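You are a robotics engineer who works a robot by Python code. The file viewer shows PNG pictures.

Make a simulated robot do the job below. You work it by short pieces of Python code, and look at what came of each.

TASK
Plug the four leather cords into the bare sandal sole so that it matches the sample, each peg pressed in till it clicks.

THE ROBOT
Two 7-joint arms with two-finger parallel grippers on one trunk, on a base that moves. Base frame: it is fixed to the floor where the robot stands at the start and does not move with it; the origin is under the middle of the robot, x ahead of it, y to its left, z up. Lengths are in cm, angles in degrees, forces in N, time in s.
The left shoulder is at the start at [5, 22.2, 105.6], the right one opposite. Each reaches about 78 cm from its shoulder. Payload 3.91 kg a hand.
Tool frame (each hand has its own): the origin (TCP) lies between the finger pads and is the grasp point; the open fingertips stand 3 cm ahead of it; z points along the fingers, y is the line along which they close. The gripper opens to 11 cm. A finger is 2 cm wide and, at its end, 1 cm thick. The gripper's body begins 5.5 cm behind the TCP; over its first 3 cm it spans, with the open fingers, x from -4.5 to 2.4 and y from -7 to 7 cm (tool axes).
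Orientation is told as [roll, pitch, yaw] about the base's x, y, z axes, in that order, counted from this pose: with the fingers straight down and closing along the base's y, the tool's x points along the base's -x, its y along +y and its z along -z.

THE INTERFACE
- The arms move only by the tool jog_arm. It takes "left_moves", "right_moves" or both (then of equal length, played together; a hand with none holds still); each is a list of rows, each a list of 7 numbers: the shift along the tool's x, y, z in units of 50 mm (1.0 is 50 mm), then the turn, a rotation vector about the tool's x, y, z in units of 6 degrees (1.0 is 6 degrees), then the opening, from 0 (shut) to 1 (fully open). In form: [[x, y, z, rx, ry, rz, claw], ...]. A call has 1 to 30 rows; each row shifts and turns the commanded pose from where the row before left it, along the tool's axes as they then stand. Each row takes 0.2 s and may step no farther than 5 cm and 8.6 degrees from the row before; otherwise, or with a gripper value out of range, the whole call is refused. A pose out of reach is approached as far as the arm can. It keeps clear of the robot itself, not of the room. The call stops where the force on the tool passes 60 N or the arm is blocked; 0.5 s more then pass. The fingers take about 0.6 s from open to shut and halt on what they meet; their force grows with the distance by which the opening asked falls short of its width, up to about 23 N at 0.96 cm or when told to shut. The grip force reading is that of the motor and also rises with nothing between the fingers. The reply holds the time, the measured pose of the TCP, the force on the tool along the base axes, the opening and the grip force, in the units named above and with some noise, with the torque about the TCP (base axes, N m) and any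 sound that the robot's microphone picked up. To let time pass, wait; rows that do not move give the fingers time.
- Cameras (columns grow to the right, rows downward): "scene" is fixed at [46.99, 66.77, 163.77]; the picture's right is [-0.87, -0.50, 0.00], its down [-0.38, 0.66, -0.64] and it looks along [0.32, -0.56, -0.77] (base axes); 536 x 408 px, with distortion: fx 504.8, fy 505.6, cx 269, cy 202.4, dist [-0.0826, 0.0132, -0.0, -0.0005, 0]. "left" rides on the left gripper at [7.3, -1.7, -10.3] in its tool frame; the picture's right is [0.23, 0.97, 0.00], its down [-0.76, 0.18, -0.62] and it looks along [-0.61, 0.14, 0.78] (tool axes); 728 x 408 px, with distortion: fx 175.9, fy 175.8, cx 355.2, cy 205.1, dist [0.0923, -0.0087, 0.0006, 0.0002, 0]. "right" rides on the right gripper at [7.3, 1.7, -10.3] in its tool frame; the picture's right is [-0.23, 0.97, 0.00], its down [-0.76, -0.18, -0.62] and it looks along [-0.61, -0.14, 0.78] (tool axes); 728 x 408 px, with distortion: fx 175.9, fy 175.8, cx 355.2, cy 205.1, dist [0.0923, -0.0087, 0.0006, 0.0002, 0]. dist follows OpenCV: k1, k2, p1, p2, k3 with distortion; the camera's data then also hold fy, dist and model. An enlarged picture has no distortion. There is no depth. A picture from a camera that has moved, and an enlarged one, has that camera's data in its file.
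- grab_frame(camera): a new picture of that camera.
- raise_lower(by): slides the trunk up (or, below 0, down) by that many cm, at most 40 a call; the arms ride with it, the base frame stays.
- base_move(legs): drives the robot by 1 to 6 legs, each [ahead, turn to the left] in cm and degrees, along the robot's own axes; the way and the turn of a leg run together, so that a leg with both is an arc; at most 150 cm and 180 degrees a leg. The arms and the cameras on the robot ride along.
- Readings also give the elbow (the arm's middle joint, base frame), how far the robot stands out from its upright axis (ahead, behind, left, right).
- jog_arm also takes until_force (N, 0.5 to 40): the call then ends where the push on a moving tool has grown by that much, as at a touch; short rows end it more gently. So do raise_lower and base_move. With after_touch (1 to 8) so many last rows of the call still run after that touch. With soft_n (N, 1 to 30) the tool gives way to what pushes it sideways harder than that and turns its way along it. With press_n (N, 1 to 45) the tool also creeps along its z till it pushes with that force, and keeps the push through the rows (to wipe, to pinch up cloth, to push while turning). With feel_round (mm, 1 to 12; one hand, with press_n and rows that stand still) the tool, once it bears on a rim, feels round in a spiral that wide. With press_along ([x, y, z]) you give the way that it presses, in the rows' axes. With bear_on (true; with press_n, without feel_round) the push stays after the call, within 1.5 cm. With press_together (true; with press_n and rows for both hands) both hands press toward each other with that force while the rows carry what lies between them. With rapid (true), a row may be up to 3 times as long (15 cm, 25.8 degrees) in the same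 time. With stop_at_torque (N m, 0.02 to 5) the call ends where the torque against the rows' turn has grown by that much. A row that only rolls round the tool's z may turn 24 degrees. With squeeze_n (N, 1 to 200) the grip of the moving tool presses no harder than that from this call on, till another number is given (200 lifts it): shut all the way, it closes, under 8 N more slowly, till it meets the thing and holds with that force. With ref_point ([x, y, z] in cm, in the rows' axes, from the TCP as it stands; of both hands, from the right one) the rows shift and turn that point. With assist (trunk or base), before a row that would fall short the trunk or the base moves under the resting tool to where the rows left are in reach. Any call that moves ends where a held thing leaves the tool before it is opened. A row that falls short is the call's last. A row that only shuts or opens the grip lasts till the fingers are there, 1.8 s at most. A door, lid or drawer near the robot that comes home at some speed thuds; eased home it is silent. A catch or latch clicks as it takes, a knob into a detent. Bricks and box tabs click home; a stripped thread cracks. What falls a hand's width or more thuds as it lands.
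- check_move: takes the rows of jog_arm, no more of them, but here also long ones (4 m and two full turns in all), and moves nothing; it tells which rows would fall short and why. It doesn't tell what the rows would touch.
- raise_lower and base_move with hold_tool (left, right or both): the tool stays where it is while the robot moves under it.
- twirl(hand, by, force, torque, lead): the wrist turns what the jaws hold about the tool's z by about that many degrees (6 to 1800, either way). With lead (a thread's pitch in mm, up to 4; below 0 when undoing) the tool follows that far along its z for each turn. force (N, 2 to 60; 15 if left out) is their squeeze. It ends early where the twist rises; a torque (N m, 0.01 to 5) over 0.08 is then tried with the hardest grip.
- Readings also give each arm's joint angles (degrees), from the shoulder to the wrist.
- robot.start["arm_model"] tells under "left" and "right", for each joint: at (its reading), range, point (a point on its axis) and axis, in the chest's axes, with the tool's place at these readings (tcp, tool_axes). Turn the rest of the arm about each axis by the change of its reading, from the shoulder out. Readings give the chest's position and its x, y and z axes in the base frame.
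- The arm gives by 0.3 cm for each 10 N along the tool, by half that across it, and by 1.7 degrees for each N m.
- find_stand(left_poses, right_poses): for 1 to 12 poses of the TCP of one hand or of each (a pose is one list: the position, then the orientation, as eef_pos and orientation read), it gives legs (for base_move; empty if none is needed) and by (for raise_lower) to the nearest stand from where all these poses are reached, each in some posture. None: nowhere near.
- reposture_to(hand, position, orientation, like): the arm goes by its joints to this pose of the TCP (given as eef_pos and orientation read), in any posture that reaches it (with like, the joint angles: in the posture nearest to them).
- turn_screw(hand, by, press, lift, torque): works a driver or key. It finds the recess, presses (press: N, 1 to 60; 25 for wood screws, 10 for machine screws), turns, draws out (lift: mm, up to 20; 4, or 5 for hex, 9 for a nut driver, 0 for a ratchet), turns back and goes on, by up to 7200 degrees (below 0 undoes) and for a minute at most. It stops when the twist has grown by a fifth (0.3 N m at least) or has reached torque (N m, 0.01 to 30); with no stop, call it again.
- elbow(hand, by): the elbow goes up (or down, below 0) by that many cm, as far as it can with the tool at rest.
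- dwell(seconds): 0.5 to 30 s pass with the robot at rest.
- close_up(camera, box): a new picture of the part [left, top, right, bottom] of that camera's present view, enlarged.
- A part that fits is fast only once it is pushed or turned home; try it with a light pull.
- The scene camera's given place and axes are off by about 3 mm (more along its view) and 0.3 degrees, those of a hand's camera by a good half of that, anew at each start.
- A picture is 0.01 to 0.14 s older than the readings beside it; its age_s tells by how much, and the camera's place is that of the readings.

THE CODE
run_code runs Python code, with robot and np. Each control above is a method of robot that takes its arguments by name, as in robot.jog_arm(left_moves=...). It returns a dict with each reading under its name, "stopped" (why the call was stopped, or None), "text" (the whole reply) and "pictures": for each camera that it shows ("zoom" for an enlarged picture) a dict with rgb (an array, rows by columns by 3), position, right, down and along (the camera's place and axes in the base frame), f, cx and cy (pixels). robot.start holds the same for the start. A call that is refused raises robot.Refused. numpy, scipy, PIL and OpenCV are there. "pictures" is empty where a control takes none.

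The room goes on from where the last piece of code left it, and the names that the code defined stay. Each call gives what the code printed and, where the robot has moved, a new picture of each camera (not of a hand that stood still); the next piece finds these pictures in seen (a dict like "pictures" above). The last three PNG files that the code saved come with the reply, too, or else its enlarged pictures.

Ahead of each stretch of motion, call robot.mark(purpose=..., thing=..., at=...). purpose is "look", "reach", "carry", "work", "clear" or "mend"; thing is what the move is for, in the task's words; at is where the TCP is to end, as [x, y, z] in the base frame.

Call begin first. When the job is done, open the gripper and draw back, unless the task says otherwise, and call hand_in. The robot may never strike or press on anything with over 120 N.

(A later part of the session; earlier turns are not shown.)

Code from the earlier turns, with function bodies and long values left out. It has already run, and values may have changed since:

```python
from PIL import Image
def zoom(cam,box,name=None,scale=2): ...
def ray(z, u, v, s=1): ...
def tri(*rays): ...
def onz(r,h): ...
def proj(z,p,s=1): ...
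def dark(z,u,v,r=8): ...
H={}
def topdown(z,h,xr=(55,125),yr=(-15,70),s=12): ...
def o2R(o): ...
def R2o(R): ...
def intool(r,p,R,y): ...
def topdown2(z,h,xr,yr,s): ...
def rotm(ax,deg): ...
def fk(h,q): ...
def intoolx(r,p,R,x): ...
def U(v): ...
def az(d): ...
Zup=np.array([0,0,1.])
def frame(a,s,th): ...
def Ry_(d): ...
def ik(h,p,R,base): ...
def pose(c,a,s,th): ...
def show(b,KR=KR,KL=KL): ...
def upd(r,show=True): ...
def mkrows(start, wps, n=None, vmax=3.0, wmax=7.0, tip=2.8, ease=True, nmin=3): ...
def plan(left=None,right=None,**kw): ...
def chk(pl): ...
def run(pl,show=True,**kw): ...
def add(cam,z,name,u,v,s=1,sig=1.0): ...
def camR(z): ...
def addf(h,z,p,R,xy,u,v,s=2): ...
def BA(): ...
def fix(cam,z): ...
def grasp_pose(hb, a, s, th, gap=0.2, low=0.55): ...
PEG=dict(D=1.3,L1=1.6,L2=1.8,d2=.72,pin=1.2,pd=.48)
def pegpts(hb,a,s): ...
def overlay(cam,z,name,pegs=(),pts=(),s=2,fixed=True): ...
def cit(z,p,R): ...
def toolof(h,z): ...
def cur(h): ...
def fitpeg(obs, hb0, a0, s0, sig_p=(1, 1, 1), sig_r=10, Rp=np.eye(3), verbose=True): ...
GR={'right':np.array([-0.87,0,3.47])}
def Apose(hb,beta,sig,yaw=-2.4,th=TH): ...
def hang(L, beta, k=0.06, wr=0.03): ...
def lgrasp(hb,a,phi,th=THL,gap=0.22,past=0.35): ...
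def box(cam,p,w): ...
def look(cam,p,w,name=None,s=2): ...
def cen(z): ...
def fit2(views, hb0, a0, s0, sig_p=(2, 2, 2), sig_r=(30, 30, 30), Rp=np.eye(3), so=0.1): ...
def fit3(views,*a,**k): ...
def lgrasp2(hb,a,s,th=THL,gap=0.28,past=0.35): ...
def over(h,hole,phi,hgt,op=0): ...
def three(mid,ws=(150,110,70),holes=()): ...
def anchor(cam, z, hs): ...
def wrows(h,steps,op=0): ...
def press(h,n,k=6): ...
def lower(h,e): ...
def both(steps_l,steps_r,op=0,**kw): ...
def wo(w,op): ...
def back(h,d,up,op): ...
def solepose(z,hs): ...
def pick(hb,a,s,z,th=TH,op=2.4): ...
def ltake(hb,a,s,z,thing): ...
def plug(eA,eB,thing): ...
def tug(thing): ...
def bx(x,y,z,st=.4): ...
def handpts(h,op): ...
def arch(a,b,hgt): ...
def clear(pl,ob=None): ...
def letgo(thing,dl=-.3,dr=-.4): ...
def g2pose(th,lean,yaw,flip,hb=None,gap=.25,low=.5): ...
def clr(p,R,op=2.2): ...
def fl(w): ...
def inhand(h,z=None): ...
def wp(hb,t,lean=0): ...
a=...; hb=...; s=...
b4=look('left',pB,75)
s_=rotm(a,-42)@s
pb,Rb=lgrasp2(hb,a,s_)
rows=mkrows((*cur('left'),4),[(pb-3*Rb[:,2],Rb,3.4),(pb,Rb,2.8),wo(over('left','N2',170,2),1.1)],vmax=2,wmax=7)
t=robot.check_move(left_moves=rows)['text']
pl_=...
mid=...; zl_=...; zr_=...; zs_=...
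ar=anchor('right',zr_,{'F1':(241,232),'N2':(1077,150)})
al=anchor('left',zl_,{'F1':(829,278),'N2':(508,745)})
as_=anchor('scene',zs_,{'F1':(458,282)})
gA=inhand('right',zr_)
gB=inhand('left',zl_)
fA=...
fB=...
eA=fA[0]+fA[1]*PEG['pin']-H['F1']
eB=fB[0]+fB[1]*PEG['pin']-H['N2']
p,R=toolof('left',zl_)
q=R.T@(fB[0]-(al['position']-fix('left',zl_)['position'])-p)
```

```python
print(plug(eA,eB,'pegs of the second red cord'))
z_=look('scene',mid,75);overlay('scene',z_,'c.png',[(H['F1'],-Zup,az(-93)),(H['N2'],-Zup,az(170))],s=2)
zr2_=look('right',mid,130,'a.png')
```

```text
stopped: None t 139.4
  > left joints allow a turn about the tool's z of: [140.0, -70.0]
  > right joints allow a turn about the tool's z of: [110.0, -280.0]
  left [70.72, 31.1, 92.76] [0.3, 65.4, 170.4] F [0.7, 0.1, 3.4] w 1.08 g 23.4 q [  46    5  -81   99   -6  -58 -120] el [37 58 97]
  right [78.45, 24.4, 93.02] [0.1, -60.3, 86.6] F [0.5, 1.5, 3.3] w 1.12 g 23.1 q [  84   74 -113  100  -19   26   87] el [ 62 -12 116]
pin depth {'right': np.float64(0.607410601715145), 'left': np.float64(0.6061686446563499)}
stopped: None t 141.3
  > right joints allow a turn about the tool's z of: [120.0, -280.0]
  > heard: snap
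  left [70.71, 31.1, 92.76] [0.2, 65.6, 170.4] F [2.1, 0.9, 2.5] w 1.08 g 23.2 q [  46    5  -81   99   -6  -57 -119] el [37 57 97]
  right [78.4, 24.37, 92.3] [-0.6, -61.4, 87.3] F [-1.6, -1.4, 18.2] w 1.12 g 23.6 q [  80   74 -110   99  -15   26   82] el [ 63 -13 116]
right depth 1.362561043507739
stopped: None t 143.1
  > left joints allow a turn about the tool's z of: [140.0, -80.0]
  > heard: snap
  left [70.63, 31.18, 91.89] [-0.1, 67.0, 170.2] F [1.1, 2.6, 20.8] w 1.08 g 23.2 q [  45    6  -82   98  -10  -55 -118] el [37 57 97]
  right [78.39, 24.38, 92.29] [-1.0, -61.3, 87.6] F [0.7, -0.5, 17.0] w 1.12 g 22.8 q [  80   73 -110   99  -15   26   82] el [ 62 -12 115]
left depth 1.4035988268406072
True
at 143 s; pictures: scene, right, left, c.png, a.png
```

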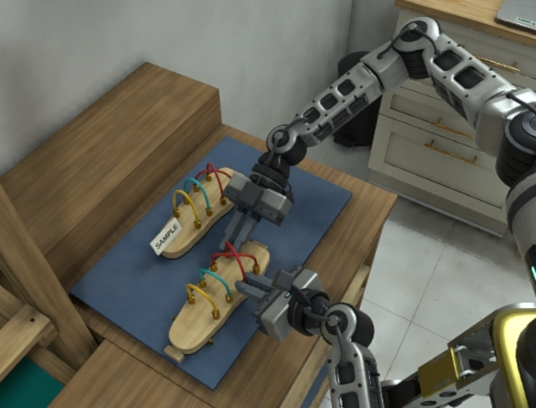

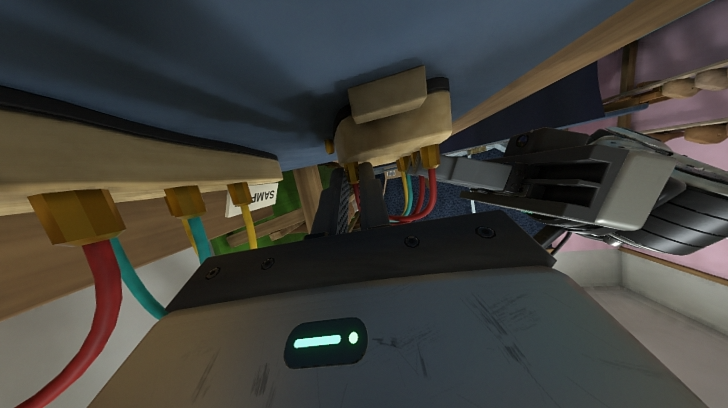

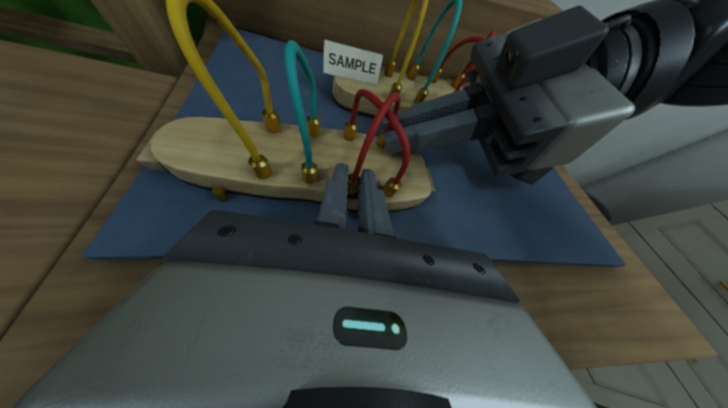

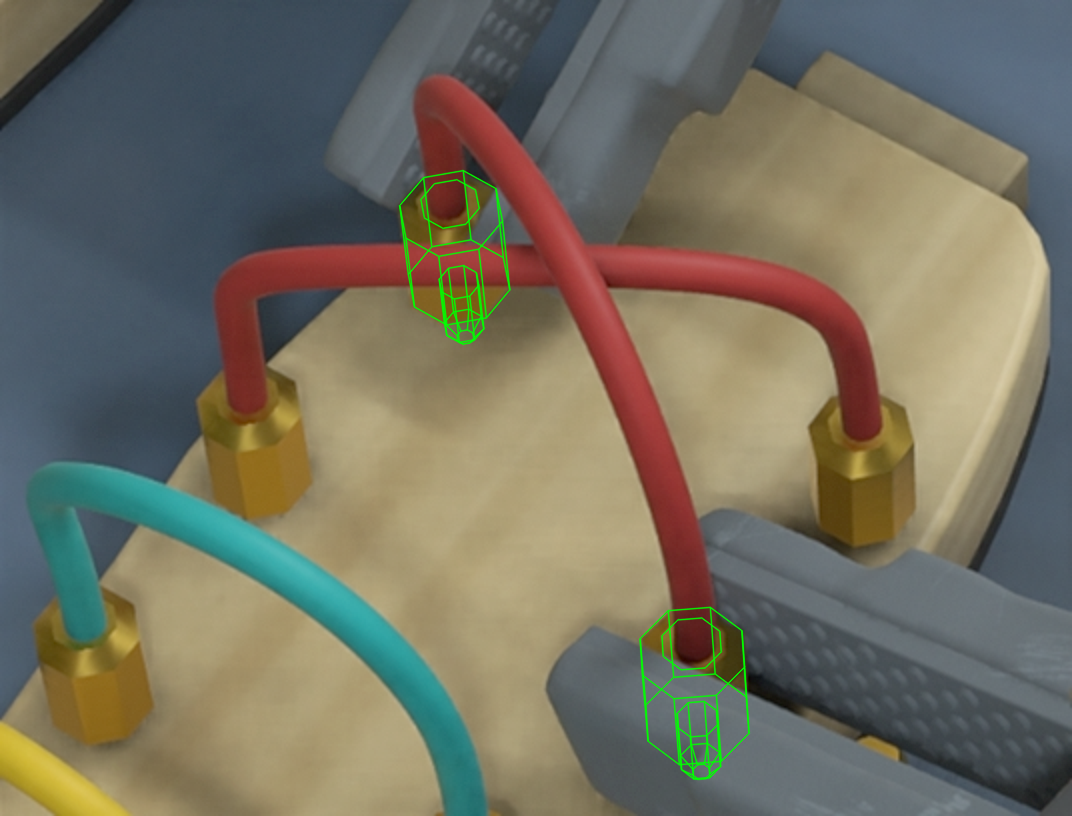

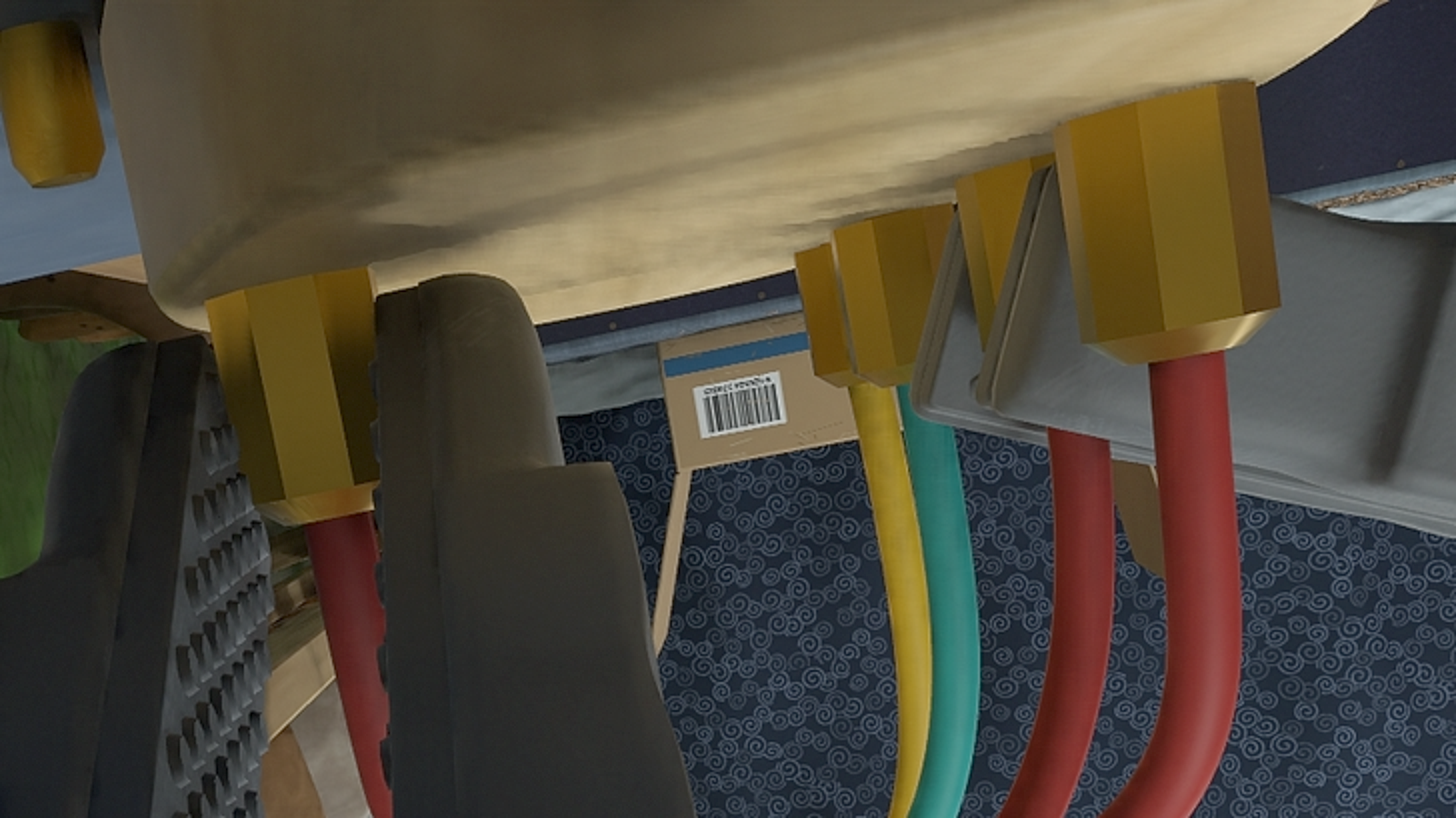

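```python
tug('pegs of the second red cord')
z_=look('scene',mid,75);overlay('scene',z_,'c.png',[(H['F1'],-Zup,az(-93)),(H['N2'],-Zup,az(170)),(H['F2'],-Zup,az(-93)),(H['N1'],-Zup,az(178))],s=2)
zr2_=look('right',mid,130,'a.png')
```

```text
stopped: None t 144.6
  > left joints allow a turn about the tool's z of: [140.0, -80.0]
  > right joints allow a turn about the tool's z of: [110.0, -280.0]
  left [70.77, 31.18, 92.24] [0.5, 65.0, 170.8] F [-0.9, -0.3, 0.4] w 1.08 g 23.0 q [  46    5  -81   99   -6  -58 -119] el [37 58 98]
  right [78.44, 24.44, 92.6] [0.3, -59.9, 86.6] F [0.2, 0.3, -1.7] w 1.12 g 22.7 q [  84   74 -113  100  -19   25   87] el [ 63 -12 116]
at 145 s; pictures: scene, right, left, c.png, a.png
```

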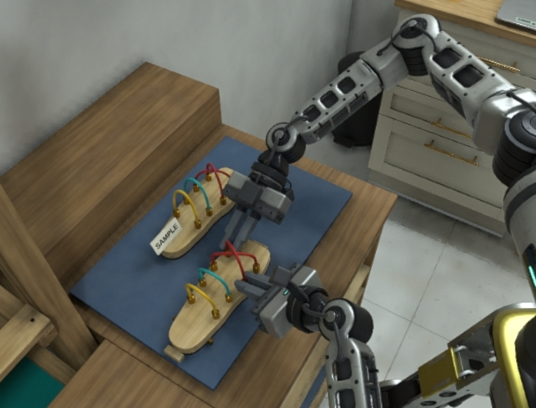

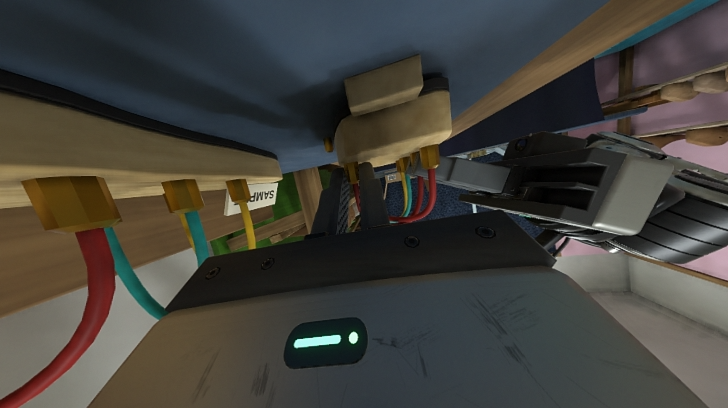

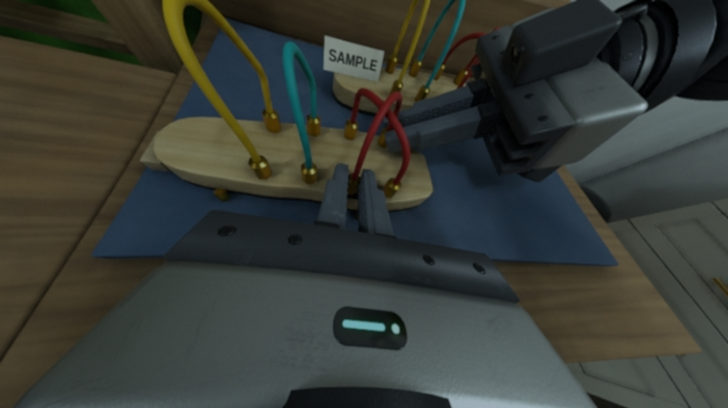

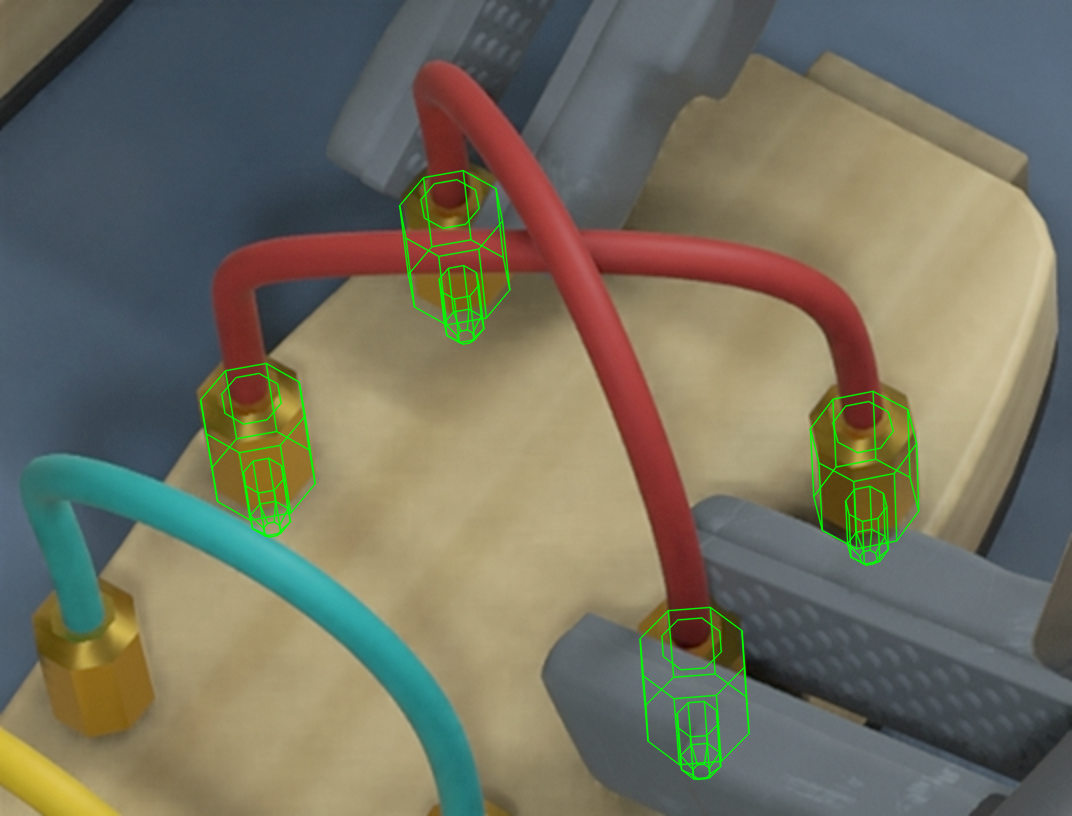

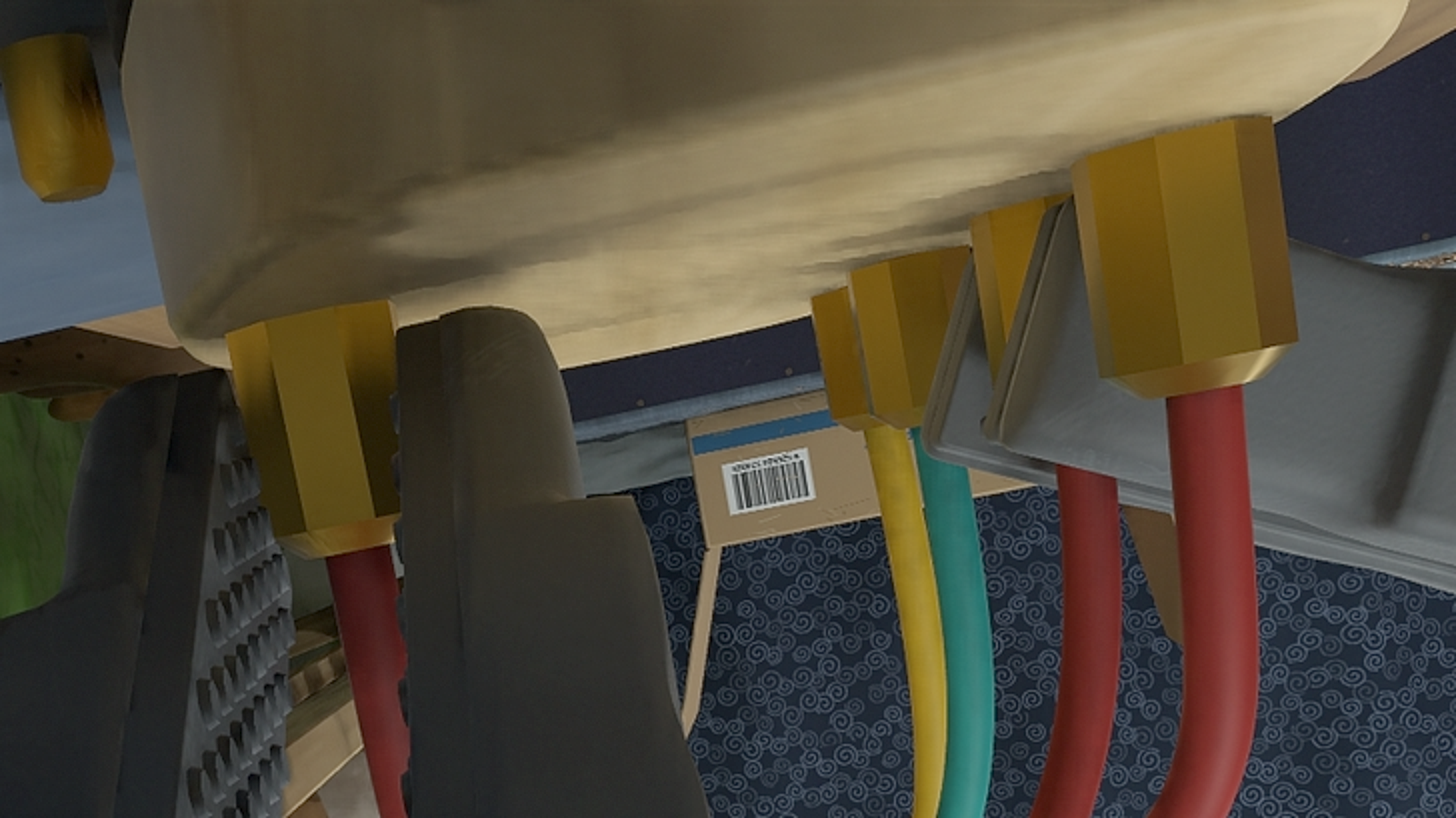

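```python
letgo('second red leather cord',-.3,-.35)
pR,RR=cur('right');pL,RL=cur('left')
eR=(np.array([75,13,106.]),RR,6);eL=(np.array([60,36,103.]),rotm([0,1,0],10)@RL,6)
pl_=plan(right=[back('right',4,.5,2.2),eR],left=[back('left',4,.4,2.1),eL],vmax=2);chk(pl_);clear(pl_)
robot.mark(purpose='clear',thing='finished sandal',at=eR[0].tolist())
if 'every row' in robot.check_move(**pl_)['text']: run(pl_)
f1_=zoom('scene',[135,150,295,370],'a.png')
f2_=look('left',[80,28,93],250,'b.png')
f3_=look('right',[76,31,93],170);Image.fromarray(f3_['rgb'][::-1,::-1]).resize((1456,818),Image.BICUBIC).save('c.png')
```

```text
stopped: None t 145.5
  > left joints allow a turn about the tool's z of: [140.0, -80.0]
  > right joints allow a turn about the tool's z of: [110.0, -280.0]
  left [70.66, 31.11, 92.21] [0.4, 65.1, 170.6] F [0.3, -0.7, -0.1] w 2.09 g 0.1 q [  46    5  -82   98   -6  -57 -119] el [37 57 98]
  right [78.43, 24.57, 92.29] [0.2, -60.1, 86.6] F [-0.3, 0.0, 0.5] w 2.09 g 0.0 q [  82   74 -112  100  -18   25   86] el [ 63 -12 116]
12 rows: every row is in reach
left {'sole': (0.6, 'finger', 0), 'mine': (0.9, 'finger', 0)}
right {'sample': (2.4, 'body', 0), 'sole': (0.2, 'finger', 0), 'mine': (3.4, 'finger', 0)}
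hands 4.354316761411312
stopped: None t 148.4
  > left joints allow a turn about the tool's z of: [160.0, -100.0]
  > right joints allow a turn about the tool's z of: [60.0, -300.0]
  left [60.12, 36.05, 102.88] [3.6, 55.1, 173.2] F [0.3, 0.1, -0.7] w 6.09 g 0.1 q [  53   16  -70  132   19  -87 -125] el [ 36  63 101]
  right [75.01, 13.18, 106.4] [-0.2, -60.0, 87.0] F [0.2, 0.6, -0.1] w 6.07 g 0.2 q [ 96 102 -99 113 -39  52 113] el [ 51 -20 117]
at 148 s; pictures: scene, right, left, a.png, b.png, c.png
```

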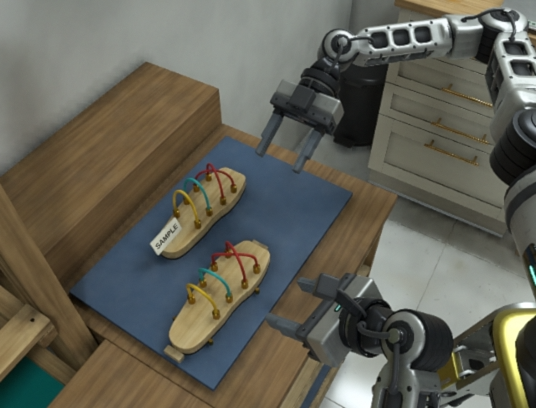

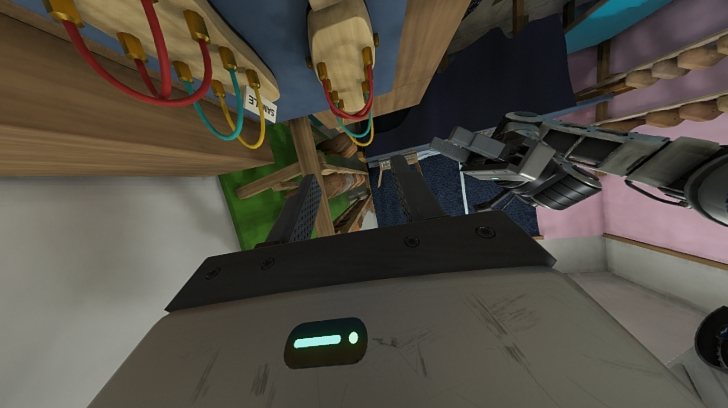

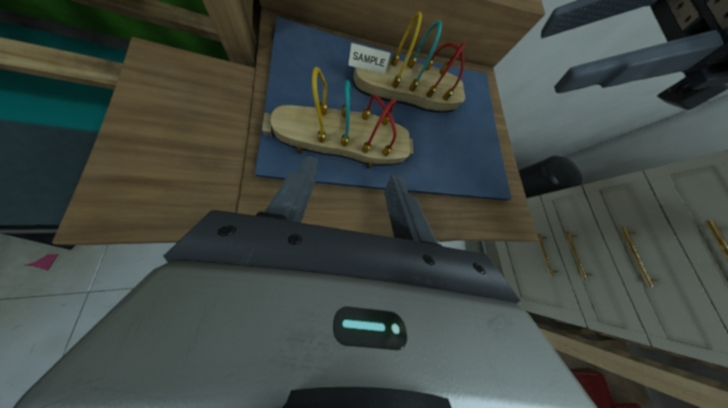

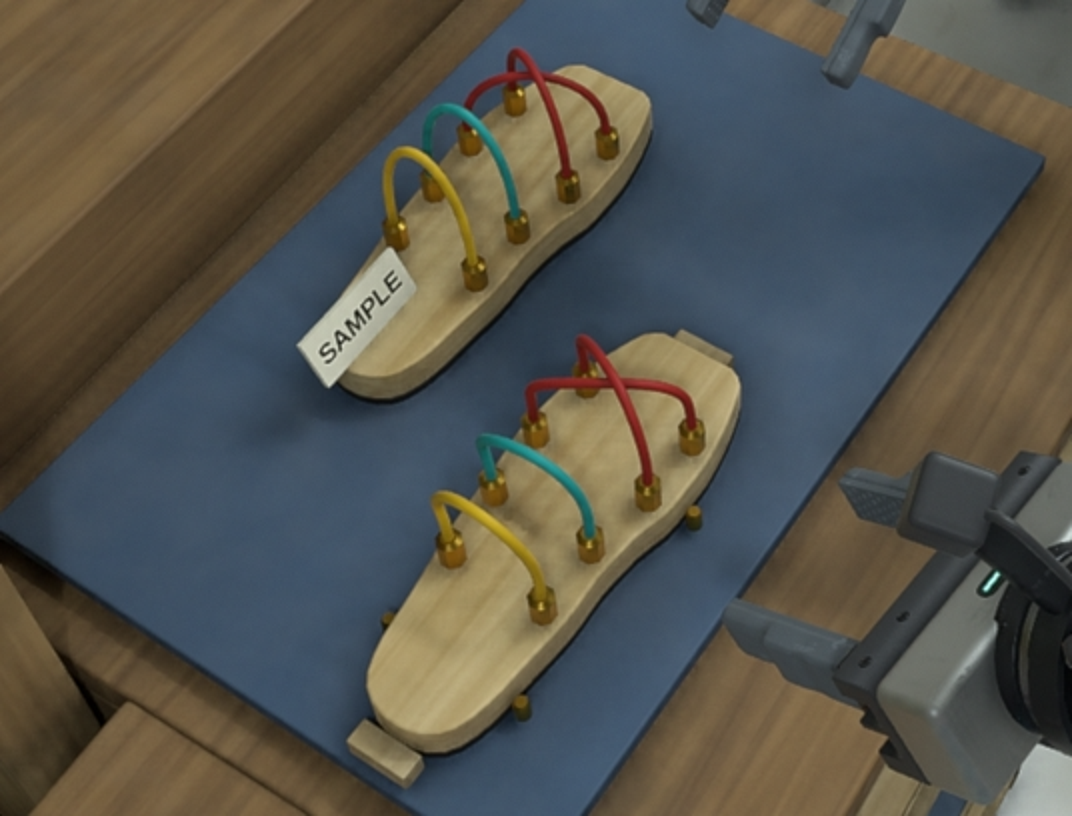

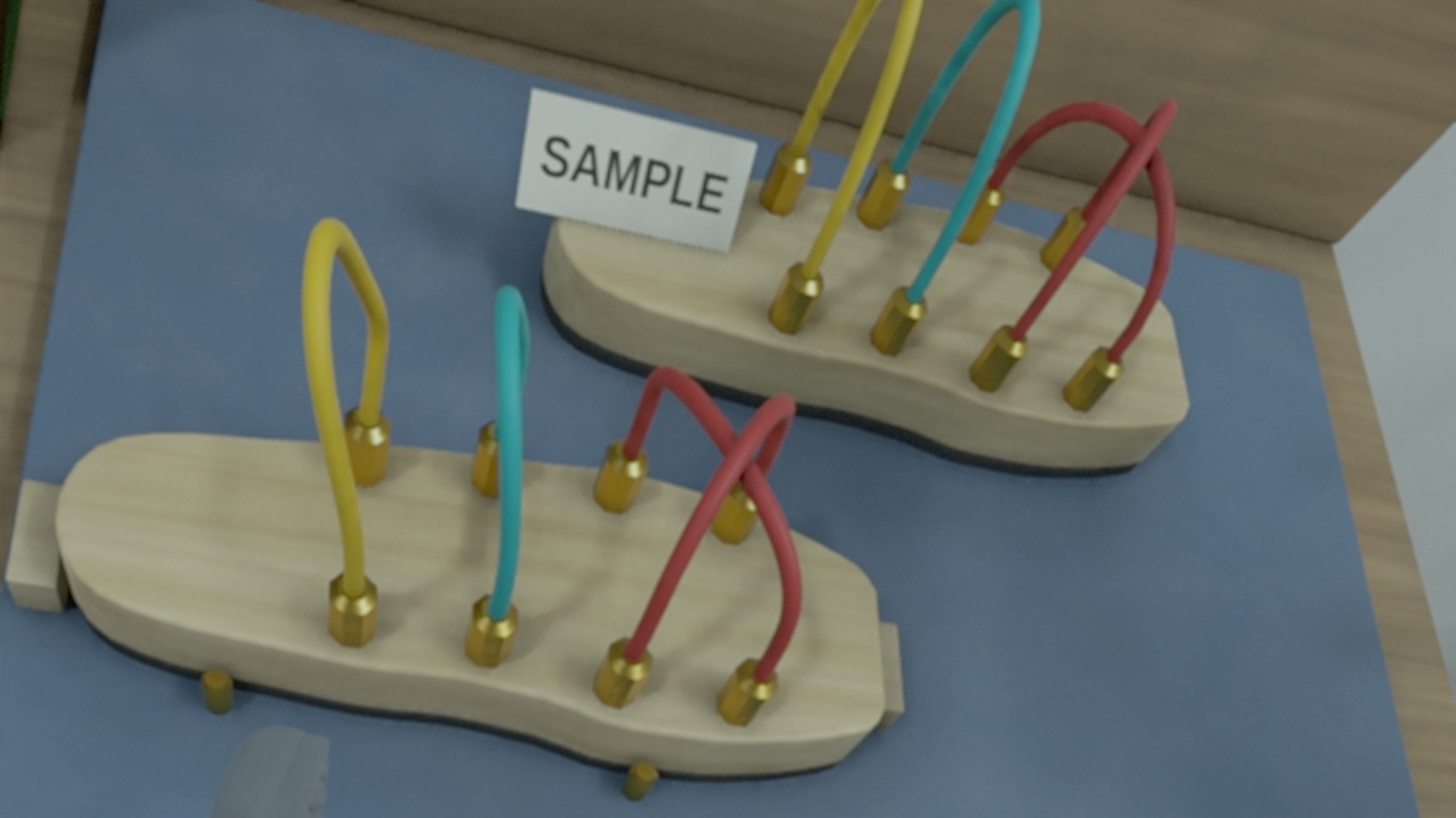

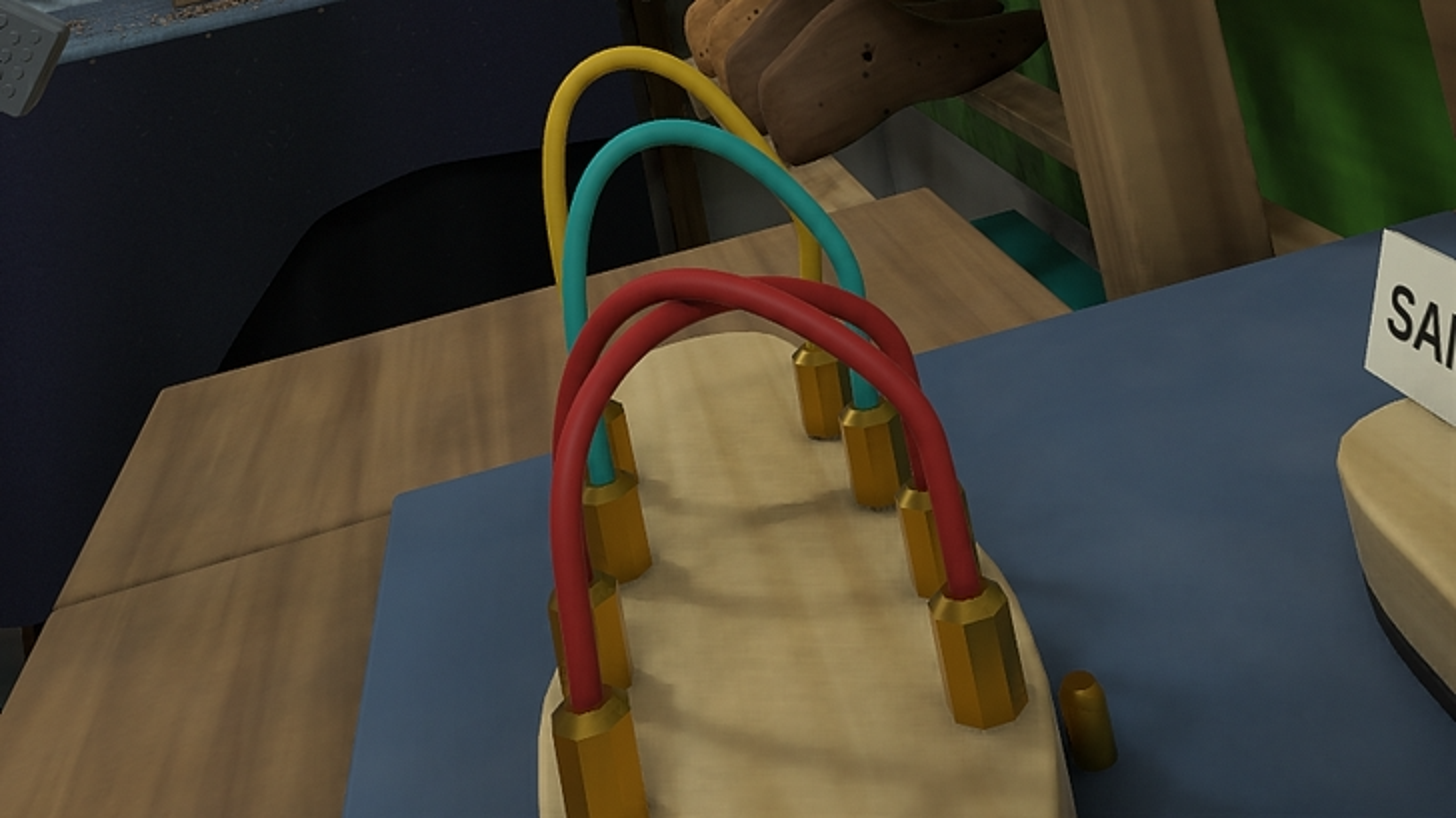

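Request:
hand_in()

```text
Handed in.
```

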